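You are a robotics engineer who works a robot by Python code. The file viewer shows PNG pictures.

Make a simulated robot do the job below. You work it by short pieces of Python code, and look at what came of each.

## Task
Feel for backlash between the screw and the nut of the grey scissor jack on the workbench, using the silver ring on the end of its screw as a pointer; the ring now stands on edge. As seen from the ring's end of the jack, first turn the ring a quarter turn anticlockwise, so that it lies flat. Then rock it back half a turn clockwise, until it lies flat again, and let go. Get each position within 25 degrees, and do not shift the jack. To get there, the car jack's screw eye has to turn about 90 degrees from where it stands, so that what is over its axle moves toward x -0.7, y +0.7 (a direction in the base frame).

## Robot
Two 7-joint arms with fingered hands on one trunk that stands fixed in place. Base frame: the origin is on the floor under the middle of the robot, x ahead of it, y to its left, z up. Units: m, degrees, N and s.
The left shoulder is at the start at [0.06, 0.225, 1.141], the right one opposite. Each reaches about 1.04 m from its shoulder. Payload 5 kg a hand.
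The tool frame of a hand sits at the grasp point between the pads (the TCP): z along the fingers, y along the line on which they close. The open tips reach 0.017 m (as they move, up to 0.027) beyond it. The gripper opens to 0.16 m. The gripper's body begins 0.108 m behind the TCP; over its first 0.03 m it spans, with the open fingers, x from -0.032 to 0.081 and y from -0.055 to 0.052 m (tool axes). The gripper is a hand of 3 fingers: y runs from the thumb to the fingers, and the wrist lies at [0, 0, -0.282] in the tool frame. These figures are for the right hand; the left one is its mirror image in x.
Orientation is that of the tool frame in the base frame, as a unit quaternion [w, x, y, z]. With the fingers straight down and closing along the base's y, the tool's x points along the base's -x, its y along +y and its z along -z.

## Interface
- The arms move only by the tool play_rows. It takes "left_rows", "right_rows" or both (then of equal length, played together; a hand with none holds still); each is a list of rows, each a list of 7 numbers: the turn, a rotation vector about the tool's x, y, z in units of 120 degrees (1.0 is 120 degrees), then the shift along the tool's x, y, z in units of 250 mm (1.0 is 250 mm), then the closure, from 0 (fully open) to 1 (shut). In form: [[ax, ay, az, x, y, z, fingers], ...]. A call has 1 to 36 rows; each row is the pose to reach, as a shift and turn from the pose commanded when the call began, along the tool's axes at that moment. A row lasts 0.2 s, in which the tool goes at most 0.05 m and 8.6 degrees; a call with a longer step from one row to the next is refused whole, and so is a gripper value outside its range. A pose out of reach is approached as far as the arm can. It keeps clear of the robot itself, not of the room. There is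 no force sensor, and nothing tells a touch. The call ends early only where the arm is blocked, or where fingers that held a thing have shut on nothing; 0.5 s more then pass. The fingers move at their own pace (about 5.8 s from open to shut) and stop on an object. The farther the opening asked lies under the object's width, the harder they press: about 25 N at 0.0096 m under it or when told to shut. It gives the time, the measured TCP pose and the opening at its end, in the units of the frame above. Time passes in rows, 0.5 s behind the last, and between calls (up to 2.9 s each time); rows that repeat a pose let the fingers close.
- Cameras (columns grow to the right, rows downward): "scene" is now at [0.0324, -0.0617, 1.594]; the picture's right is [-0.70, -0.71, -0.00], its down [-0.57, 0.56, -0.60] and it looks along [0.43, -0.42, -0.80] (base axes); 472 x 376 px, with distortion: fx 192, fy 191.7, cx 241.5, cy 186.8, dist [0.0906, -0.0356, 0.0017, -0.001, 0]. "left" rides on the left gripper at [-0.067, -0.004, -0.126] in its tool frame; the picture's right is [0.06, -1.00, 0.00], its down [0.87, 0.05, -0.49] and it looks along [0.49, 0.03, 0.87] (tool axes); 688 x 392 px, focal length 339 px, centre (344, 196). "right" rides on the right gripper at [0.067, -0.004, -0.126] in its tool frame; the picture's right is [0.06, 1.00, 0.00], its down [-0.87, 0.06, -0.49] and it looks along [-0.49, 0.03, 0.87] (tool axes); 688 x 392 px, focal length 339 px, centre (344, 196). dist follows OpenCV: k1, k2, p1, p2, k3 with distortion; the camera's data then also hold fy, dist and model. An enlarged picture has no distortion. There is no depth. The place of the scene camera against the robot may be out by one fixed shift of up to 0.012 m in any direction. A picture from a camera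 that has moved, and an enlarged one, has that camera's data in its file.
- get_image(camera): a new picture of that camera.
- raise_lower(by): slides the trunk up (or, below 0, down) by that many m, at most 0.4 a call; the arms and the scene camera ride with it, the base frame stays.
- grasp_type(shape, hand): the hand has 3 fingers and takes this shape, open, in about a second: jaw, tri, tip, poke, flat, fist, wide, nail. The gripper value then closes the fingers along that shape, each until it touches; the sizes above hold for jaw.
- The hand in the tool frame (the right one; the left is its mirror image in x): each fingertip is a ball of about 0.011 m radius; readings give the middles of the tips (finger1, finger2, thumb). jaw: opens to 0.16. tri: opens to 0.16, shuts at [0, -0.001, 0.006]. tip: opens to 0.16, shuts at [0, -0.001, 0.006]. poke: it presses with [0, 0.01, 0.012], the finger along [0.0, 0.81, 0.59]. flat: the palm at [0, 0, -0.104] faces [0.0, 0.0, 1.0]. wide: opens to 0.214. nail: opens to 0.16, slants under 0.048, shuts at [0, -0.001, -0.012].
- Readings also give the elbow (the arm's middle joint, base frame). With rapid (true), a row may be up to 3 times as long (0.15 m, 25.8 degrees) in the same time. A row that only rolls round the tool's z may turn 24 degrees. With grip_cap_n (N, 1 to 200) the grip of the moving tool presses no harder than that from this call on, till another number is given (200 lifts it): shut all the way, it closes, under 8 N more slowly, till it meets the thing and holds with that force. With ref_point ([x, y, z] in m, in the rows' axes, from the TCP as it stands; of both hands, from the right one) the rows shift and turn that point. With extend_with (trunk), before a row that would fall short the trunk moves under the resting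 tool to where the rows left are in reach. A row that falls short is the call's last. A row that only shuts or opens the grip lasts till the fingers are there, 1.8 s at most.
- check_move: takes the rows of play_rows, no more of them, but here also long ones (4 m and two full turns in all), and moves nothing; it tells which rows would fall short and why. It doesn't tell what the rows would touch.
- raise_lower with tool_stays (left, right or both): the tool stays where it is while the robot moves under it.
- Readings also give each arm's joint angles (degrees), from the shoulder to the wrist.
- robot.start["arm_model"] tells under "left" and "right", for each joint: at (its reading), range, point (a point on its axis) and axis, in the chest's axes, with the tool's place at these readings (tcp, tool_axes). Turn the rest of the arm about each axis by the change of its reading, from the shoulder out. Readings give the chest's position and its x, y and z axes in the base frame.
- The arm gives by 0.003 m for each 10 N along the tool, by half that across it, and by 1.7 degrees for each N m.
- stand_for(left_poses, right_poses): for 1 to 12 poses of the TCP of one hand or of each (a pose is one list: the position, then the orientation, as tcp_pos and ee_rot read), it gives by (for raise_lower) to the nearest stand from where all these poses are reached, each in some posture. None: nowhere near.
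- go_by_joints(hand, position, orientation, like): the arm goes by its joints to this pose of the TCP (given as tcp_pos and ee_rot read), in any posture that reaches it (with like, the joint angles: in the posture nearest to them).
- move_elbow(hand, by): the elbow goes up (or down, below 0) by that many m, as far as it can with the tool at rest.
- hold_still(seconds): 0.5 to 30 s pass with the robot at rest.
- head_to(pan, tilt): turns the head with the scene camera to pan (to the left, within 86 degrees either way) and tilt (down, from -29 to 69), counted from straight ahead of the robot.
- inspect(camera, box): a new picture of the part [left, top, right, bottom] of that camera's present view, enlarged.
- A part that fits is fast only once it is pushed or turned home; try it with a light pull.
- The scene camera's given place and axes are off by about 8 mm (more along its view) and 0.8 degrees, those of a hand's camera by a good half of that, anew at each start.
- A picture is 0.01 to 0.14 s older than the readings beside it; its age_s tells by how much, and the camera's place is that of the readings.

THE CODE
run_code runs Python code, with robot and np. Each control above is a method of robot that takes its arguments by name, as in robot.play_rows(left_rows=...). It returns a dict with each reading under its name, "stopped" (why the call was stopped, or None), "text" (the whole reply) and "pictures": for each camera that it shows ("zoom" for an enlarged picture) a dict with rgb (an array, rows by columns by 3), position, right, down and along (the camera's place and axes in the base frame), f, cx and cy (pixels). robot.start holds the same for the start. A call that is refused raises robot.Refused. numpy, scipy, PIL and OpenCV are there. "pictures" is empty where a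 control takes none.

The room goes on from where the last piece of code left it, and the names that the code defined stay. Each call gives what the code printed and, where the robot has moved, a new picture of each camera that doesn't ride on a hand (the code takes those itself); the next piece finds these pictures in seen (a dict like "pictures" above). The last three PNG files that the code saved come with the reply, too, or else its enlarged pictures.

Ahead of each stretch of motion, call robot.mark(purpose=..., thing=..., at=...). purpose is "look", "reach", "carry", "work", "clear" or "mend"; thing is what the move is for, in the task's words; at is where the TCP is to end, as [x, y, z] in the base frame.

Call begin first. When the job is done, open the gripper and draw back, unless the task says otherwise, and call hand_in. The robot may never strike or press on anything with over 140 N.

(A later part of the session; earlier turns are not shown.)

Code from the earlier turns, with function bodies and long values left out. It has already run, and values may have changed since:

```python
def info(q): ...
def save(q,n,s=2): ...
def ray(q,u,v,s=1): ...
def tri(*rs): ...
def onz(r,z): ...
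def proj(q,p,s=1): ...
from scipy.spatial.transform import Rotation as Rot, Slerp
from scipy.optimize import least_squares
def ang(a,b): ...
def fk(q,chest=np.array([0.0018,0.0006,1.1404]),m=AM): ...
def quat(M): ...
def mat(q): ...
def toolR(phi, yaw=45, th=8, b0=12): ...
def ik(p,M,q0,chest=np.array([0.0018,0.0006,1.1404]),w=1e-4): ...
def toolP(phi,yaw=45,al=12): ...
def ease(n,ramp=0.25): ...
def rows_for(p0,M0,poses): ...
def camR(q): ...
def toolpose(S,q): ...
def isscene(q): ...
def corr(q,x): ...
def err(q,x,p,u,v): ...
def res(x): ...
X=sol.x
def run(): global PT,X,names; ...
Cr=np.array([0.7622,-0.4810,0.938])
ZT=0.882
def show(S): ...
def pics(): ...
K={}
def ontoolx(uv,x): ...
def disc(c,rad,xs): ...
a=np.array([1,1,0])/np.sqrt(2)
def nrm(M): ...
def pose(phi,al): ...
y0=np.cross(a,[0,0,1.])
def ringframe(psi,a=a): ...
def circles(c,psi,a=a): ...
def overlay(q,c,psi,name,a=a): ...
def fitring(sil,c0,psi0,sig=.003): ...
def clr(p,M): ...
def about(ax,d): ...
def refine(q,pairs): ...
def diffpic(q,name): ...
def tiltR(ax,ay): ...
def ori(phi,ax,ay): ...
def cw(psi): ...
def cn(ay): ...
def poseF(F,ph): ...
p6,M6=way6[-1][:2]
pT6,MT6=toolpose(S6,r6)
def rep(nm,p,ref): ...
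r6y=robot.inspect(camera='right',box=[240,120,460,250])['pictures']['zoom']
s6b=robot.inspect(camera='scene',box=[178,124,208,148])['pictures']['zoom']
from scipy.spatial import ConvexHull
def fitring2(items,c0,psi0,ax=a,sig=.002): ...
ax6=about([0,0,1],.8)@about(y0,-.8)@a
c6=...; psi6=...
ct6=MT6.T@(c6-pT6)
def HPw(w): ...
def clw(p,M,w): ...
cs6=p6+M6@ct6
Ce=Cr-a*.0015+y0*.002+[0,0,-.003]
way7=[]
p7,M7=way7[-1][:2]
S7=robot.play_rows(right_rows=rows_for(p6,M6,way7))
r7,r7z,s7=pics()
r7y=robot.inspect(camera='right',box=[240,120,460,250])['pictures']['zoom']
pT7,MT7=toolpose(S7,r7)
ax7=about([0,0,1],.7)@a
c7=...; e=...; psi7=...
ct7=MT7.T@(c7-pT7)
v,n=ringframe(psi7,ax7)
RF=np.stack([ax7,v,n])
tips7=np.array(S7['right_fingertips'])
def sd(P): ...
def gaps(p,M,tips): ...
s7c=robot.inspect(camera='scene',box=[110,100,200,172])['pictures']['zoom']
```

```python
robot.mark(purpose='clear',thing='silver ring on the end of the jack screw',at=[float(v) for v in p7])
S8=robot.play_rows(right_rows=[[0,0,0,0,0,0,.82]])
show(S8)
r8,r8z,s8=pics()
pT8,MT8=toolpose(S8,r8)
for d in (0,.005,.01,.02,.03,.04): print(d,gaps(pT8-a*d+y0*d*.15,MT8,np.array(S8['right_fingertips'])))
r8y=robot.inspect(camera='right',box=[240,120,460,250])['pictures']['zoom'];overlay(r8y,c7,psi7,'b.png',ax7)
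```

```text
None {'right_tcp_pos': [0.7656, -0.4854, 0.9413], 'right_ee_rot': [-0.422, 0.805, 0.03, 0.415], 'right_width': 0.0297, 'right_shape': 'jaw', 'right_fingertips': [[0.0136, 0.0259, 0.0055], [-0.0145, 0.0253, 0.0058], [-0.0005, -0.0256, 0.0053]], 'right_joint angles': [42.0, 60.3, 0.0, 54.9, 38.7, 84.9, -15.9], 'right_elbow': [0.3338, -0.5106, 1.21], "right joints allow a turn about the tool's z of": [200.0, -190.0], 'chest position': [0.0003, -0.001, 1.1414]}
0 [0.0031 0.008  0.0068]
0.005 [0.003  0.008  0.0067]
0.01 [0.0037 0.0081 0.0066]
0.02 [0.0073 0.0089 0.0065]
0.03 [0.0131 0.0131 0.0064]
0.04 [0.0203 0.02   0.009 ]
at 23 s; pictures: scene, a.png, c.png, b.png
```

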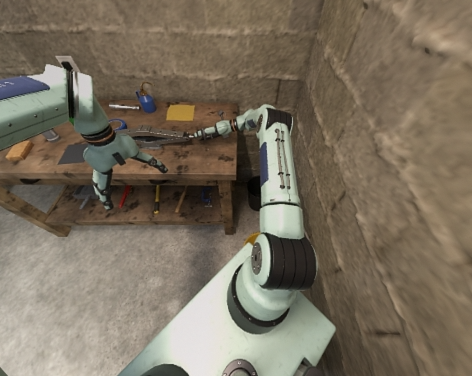

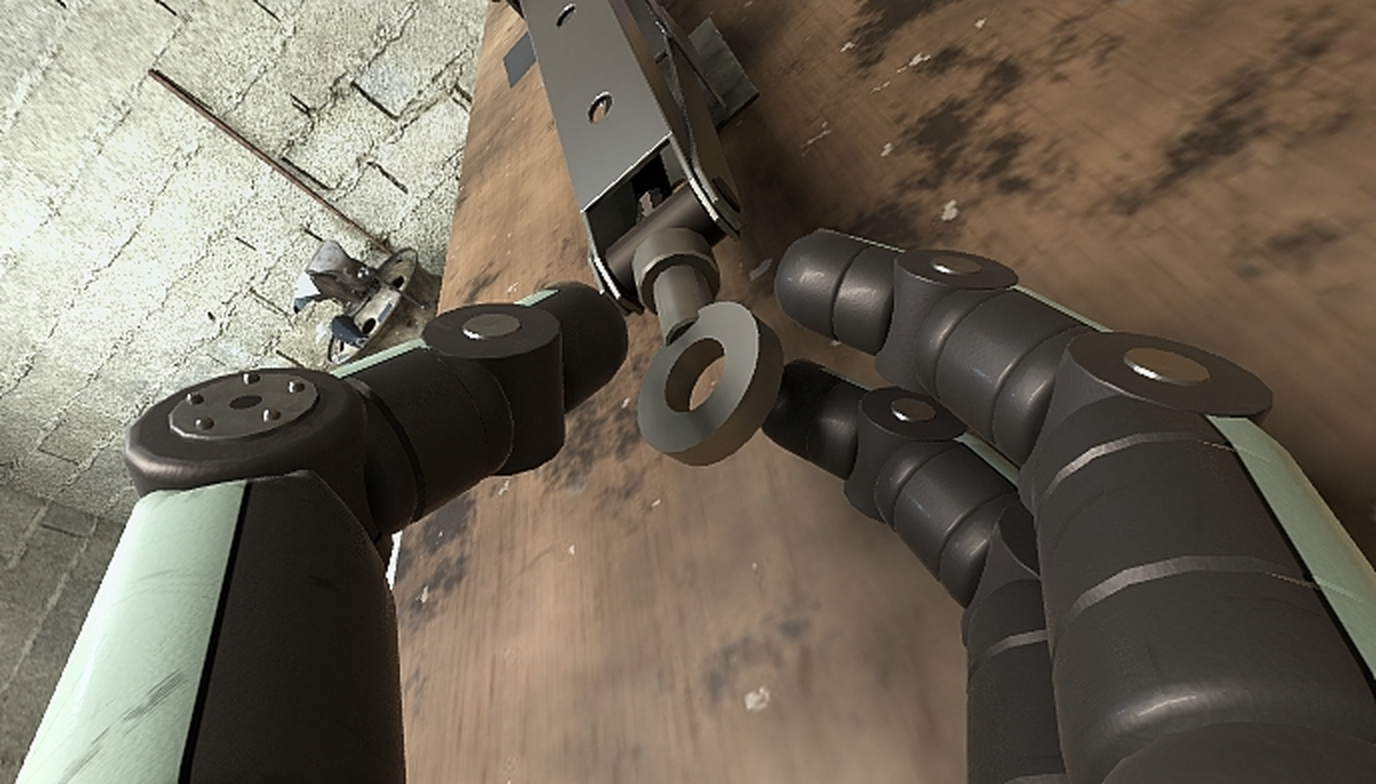

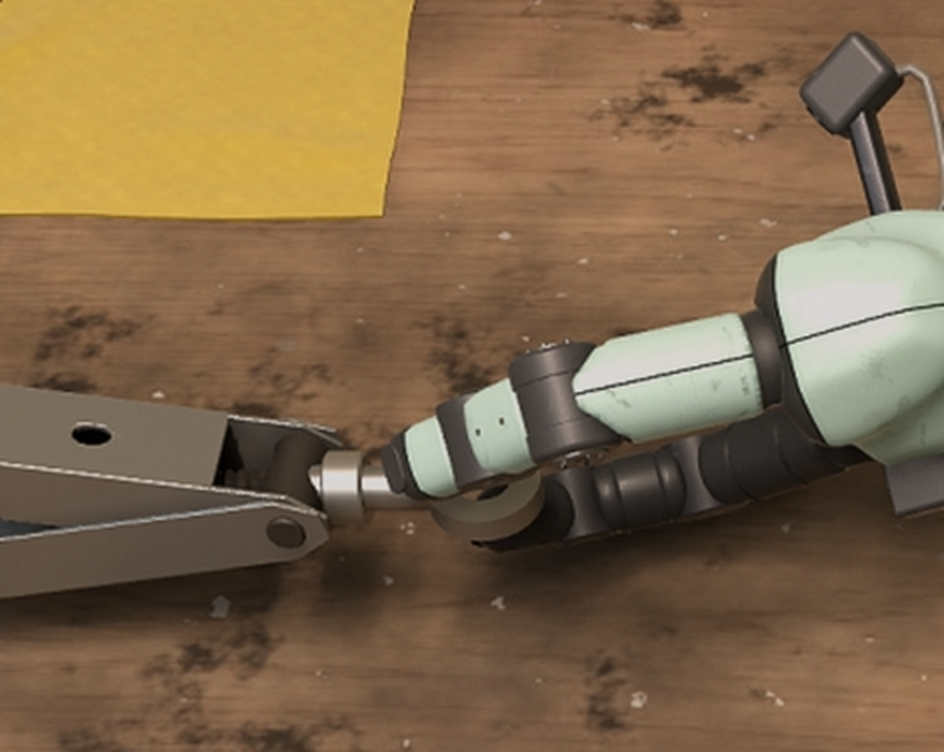

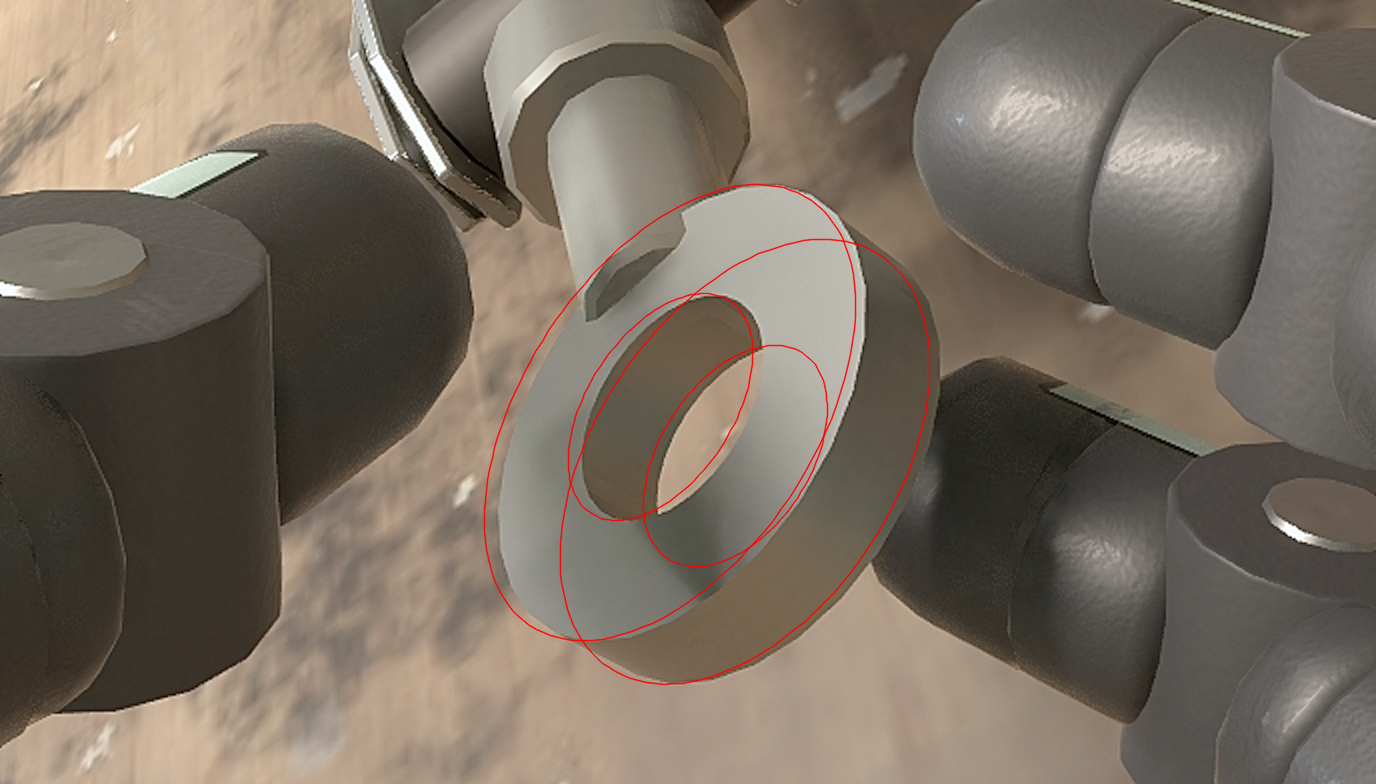

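```python
way9=[];g=.82
for s in ease(16,.3):
    d=.13*s;up=.10*max(0,(s-.22)/.78)**1.6
    if d>.045: g-=.034
    way9.append((p7-a*d+y0*min(d,.04)*.15+[0,0,up],M7,g))
p9=way9[-1][0]
print([clw(p,M,.16*(1-g)) for p,M,g in way9])
print([round(float(gaps(p+pT8-p7,M,np.array(S8['right_fingertips'])).min()),4) for p,M,g in way9])
rows=rows_for(p7,M7,way9);chk=robot.check_move(right_rows=rows)['text'];print(chk);assert chk.startswith('every')
robot.mark(purpose='clear',thing='silver ring on the end of the jack screw',at=[float(v) for v in p9])
S9=robot.play_rows(right_rows=rows);show(S9)
s9=robot.inspect(camera='scene',box=[165,118,210,154])['pictures']['zoom'];overlay(s9,c7,psi7,'a.png',ax7)
s9c=robot.inspect(camera='scene',box=[110,100,200,172])['pictures']['zoom'];diffpic(s9c,'c.png')
r9=robot.get_image(camera='right')['pictures']['right'];save(r9,'b.png')
```

```text
[0.0074, 0.0074, 0.0074, 0.0074, 0.0083, 0.0124, 0.0172, 0.0238, 0.0318, 0.0413, 0.052, 0.0638, 0.0754, 0.0851, 0.0911, 0.0922]
[0.0029, 0.0031, 0.0049, 0.0065, 0.0078, 0.0153, 0.0263, 0.0374, 0.0477, 0.0591, 0.072, 0.0863, 0.1005, 0.1125, 0.1206, 0.1234]
every row is in reach
right fingertips at the last pose, as now bent (base frame): [[0.702, -0.599, 1.033], [0.682, -0.59, 1.013], [0.671, -0.562, 1.057]]
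None {'right_tcp_pos': [0.6774, -0.5829, 1.0425], 'right_ee_rot': [-0.422, 0.805, 0.03, 0.415], 'right_width': 0.0802, 'right_shape': 'jaw', 'right_fingertips': [[0.0147, 0.0499, 0.0062], [-0.0155, 0.0504, 0.0065], [-0.0003, -0.0513, 0.0051]], 'right_joint angles': [50.1, 49.9, -0.7, 54.7, 28.4, 101.0, -17.1], 'right_elbow': [0.2758, -0.5425, 1.2672], "right joints allow a turn about the tool's z of": [230.0, -190.0], 'chest position': [0.0003, -0.001, 1.1414]}
(-0.03868301040887445, -0.08353801375976388)
at 27 s; pictures: scene, a.png, c.png, b.png
```

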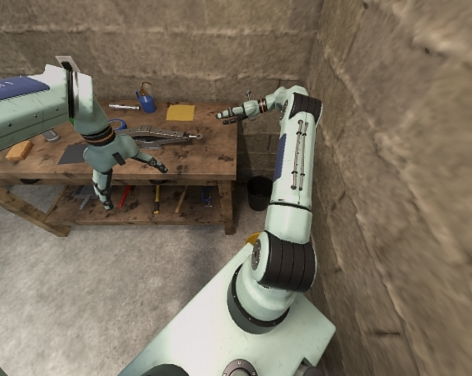

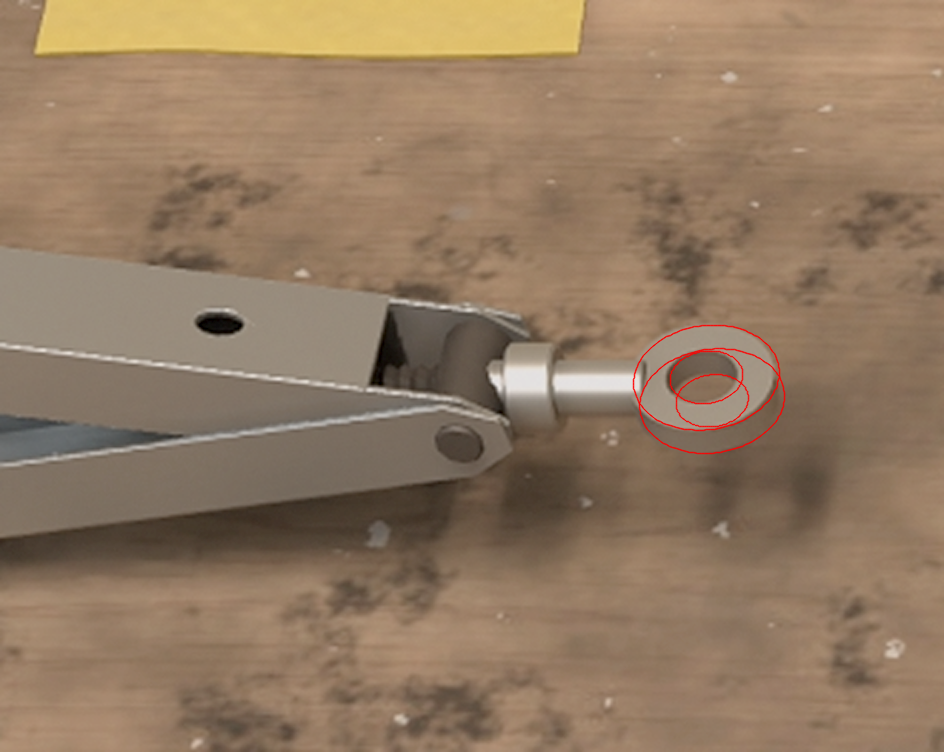

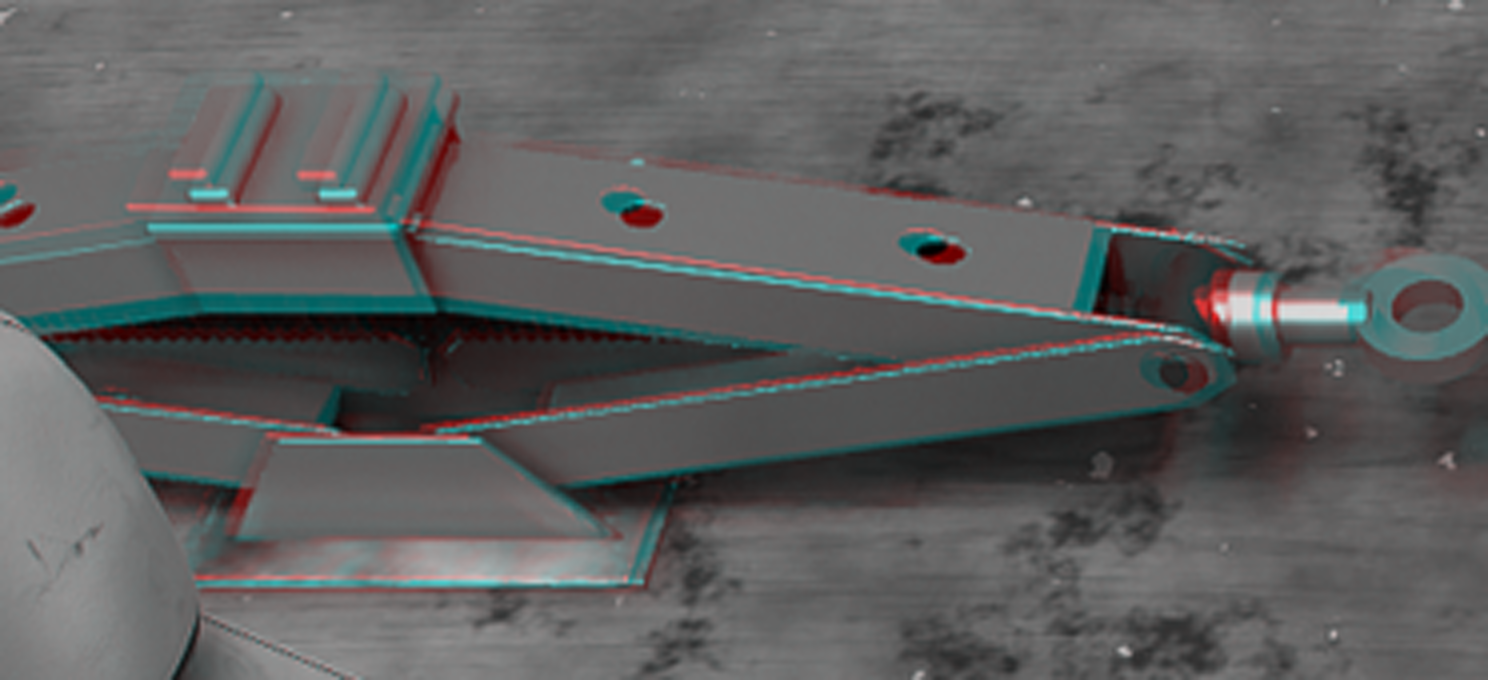

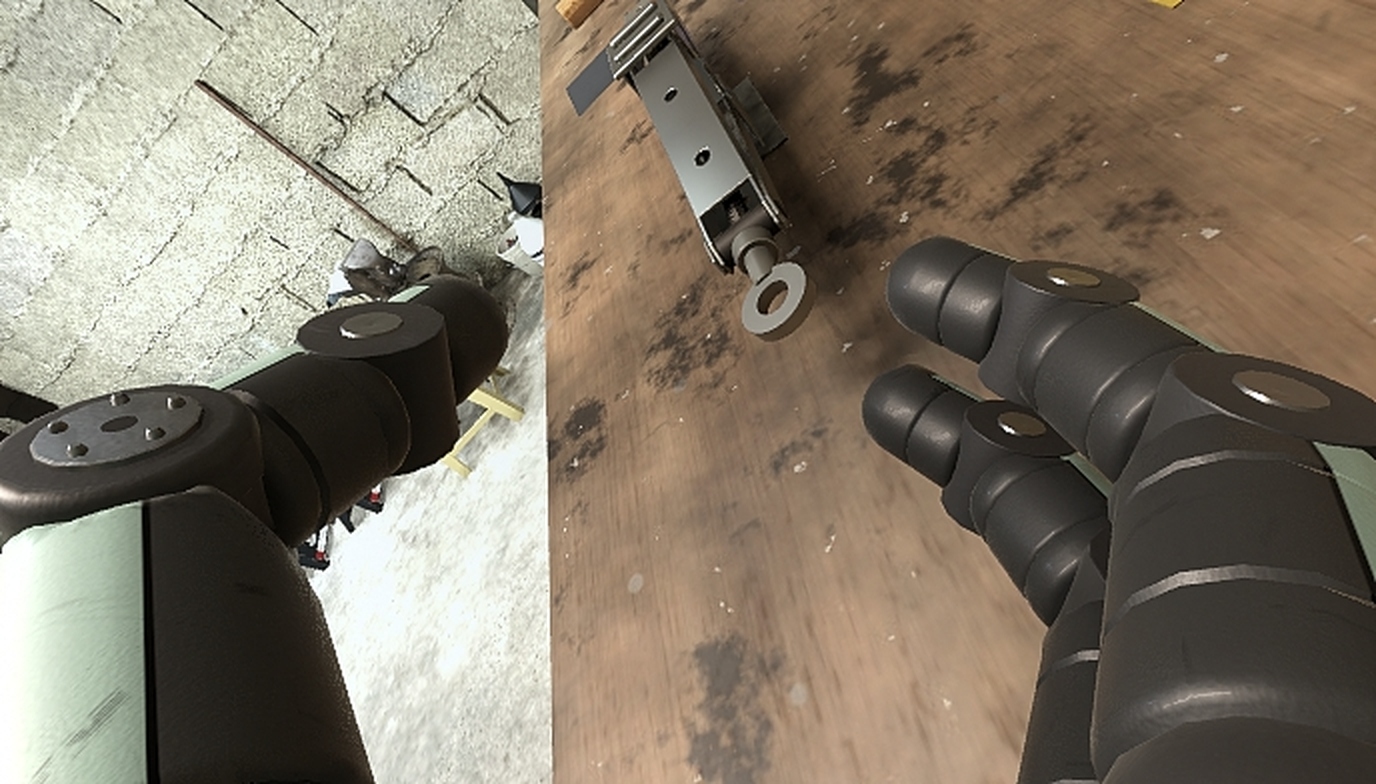

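Request:
hand_in()

```text
Handed in.
```

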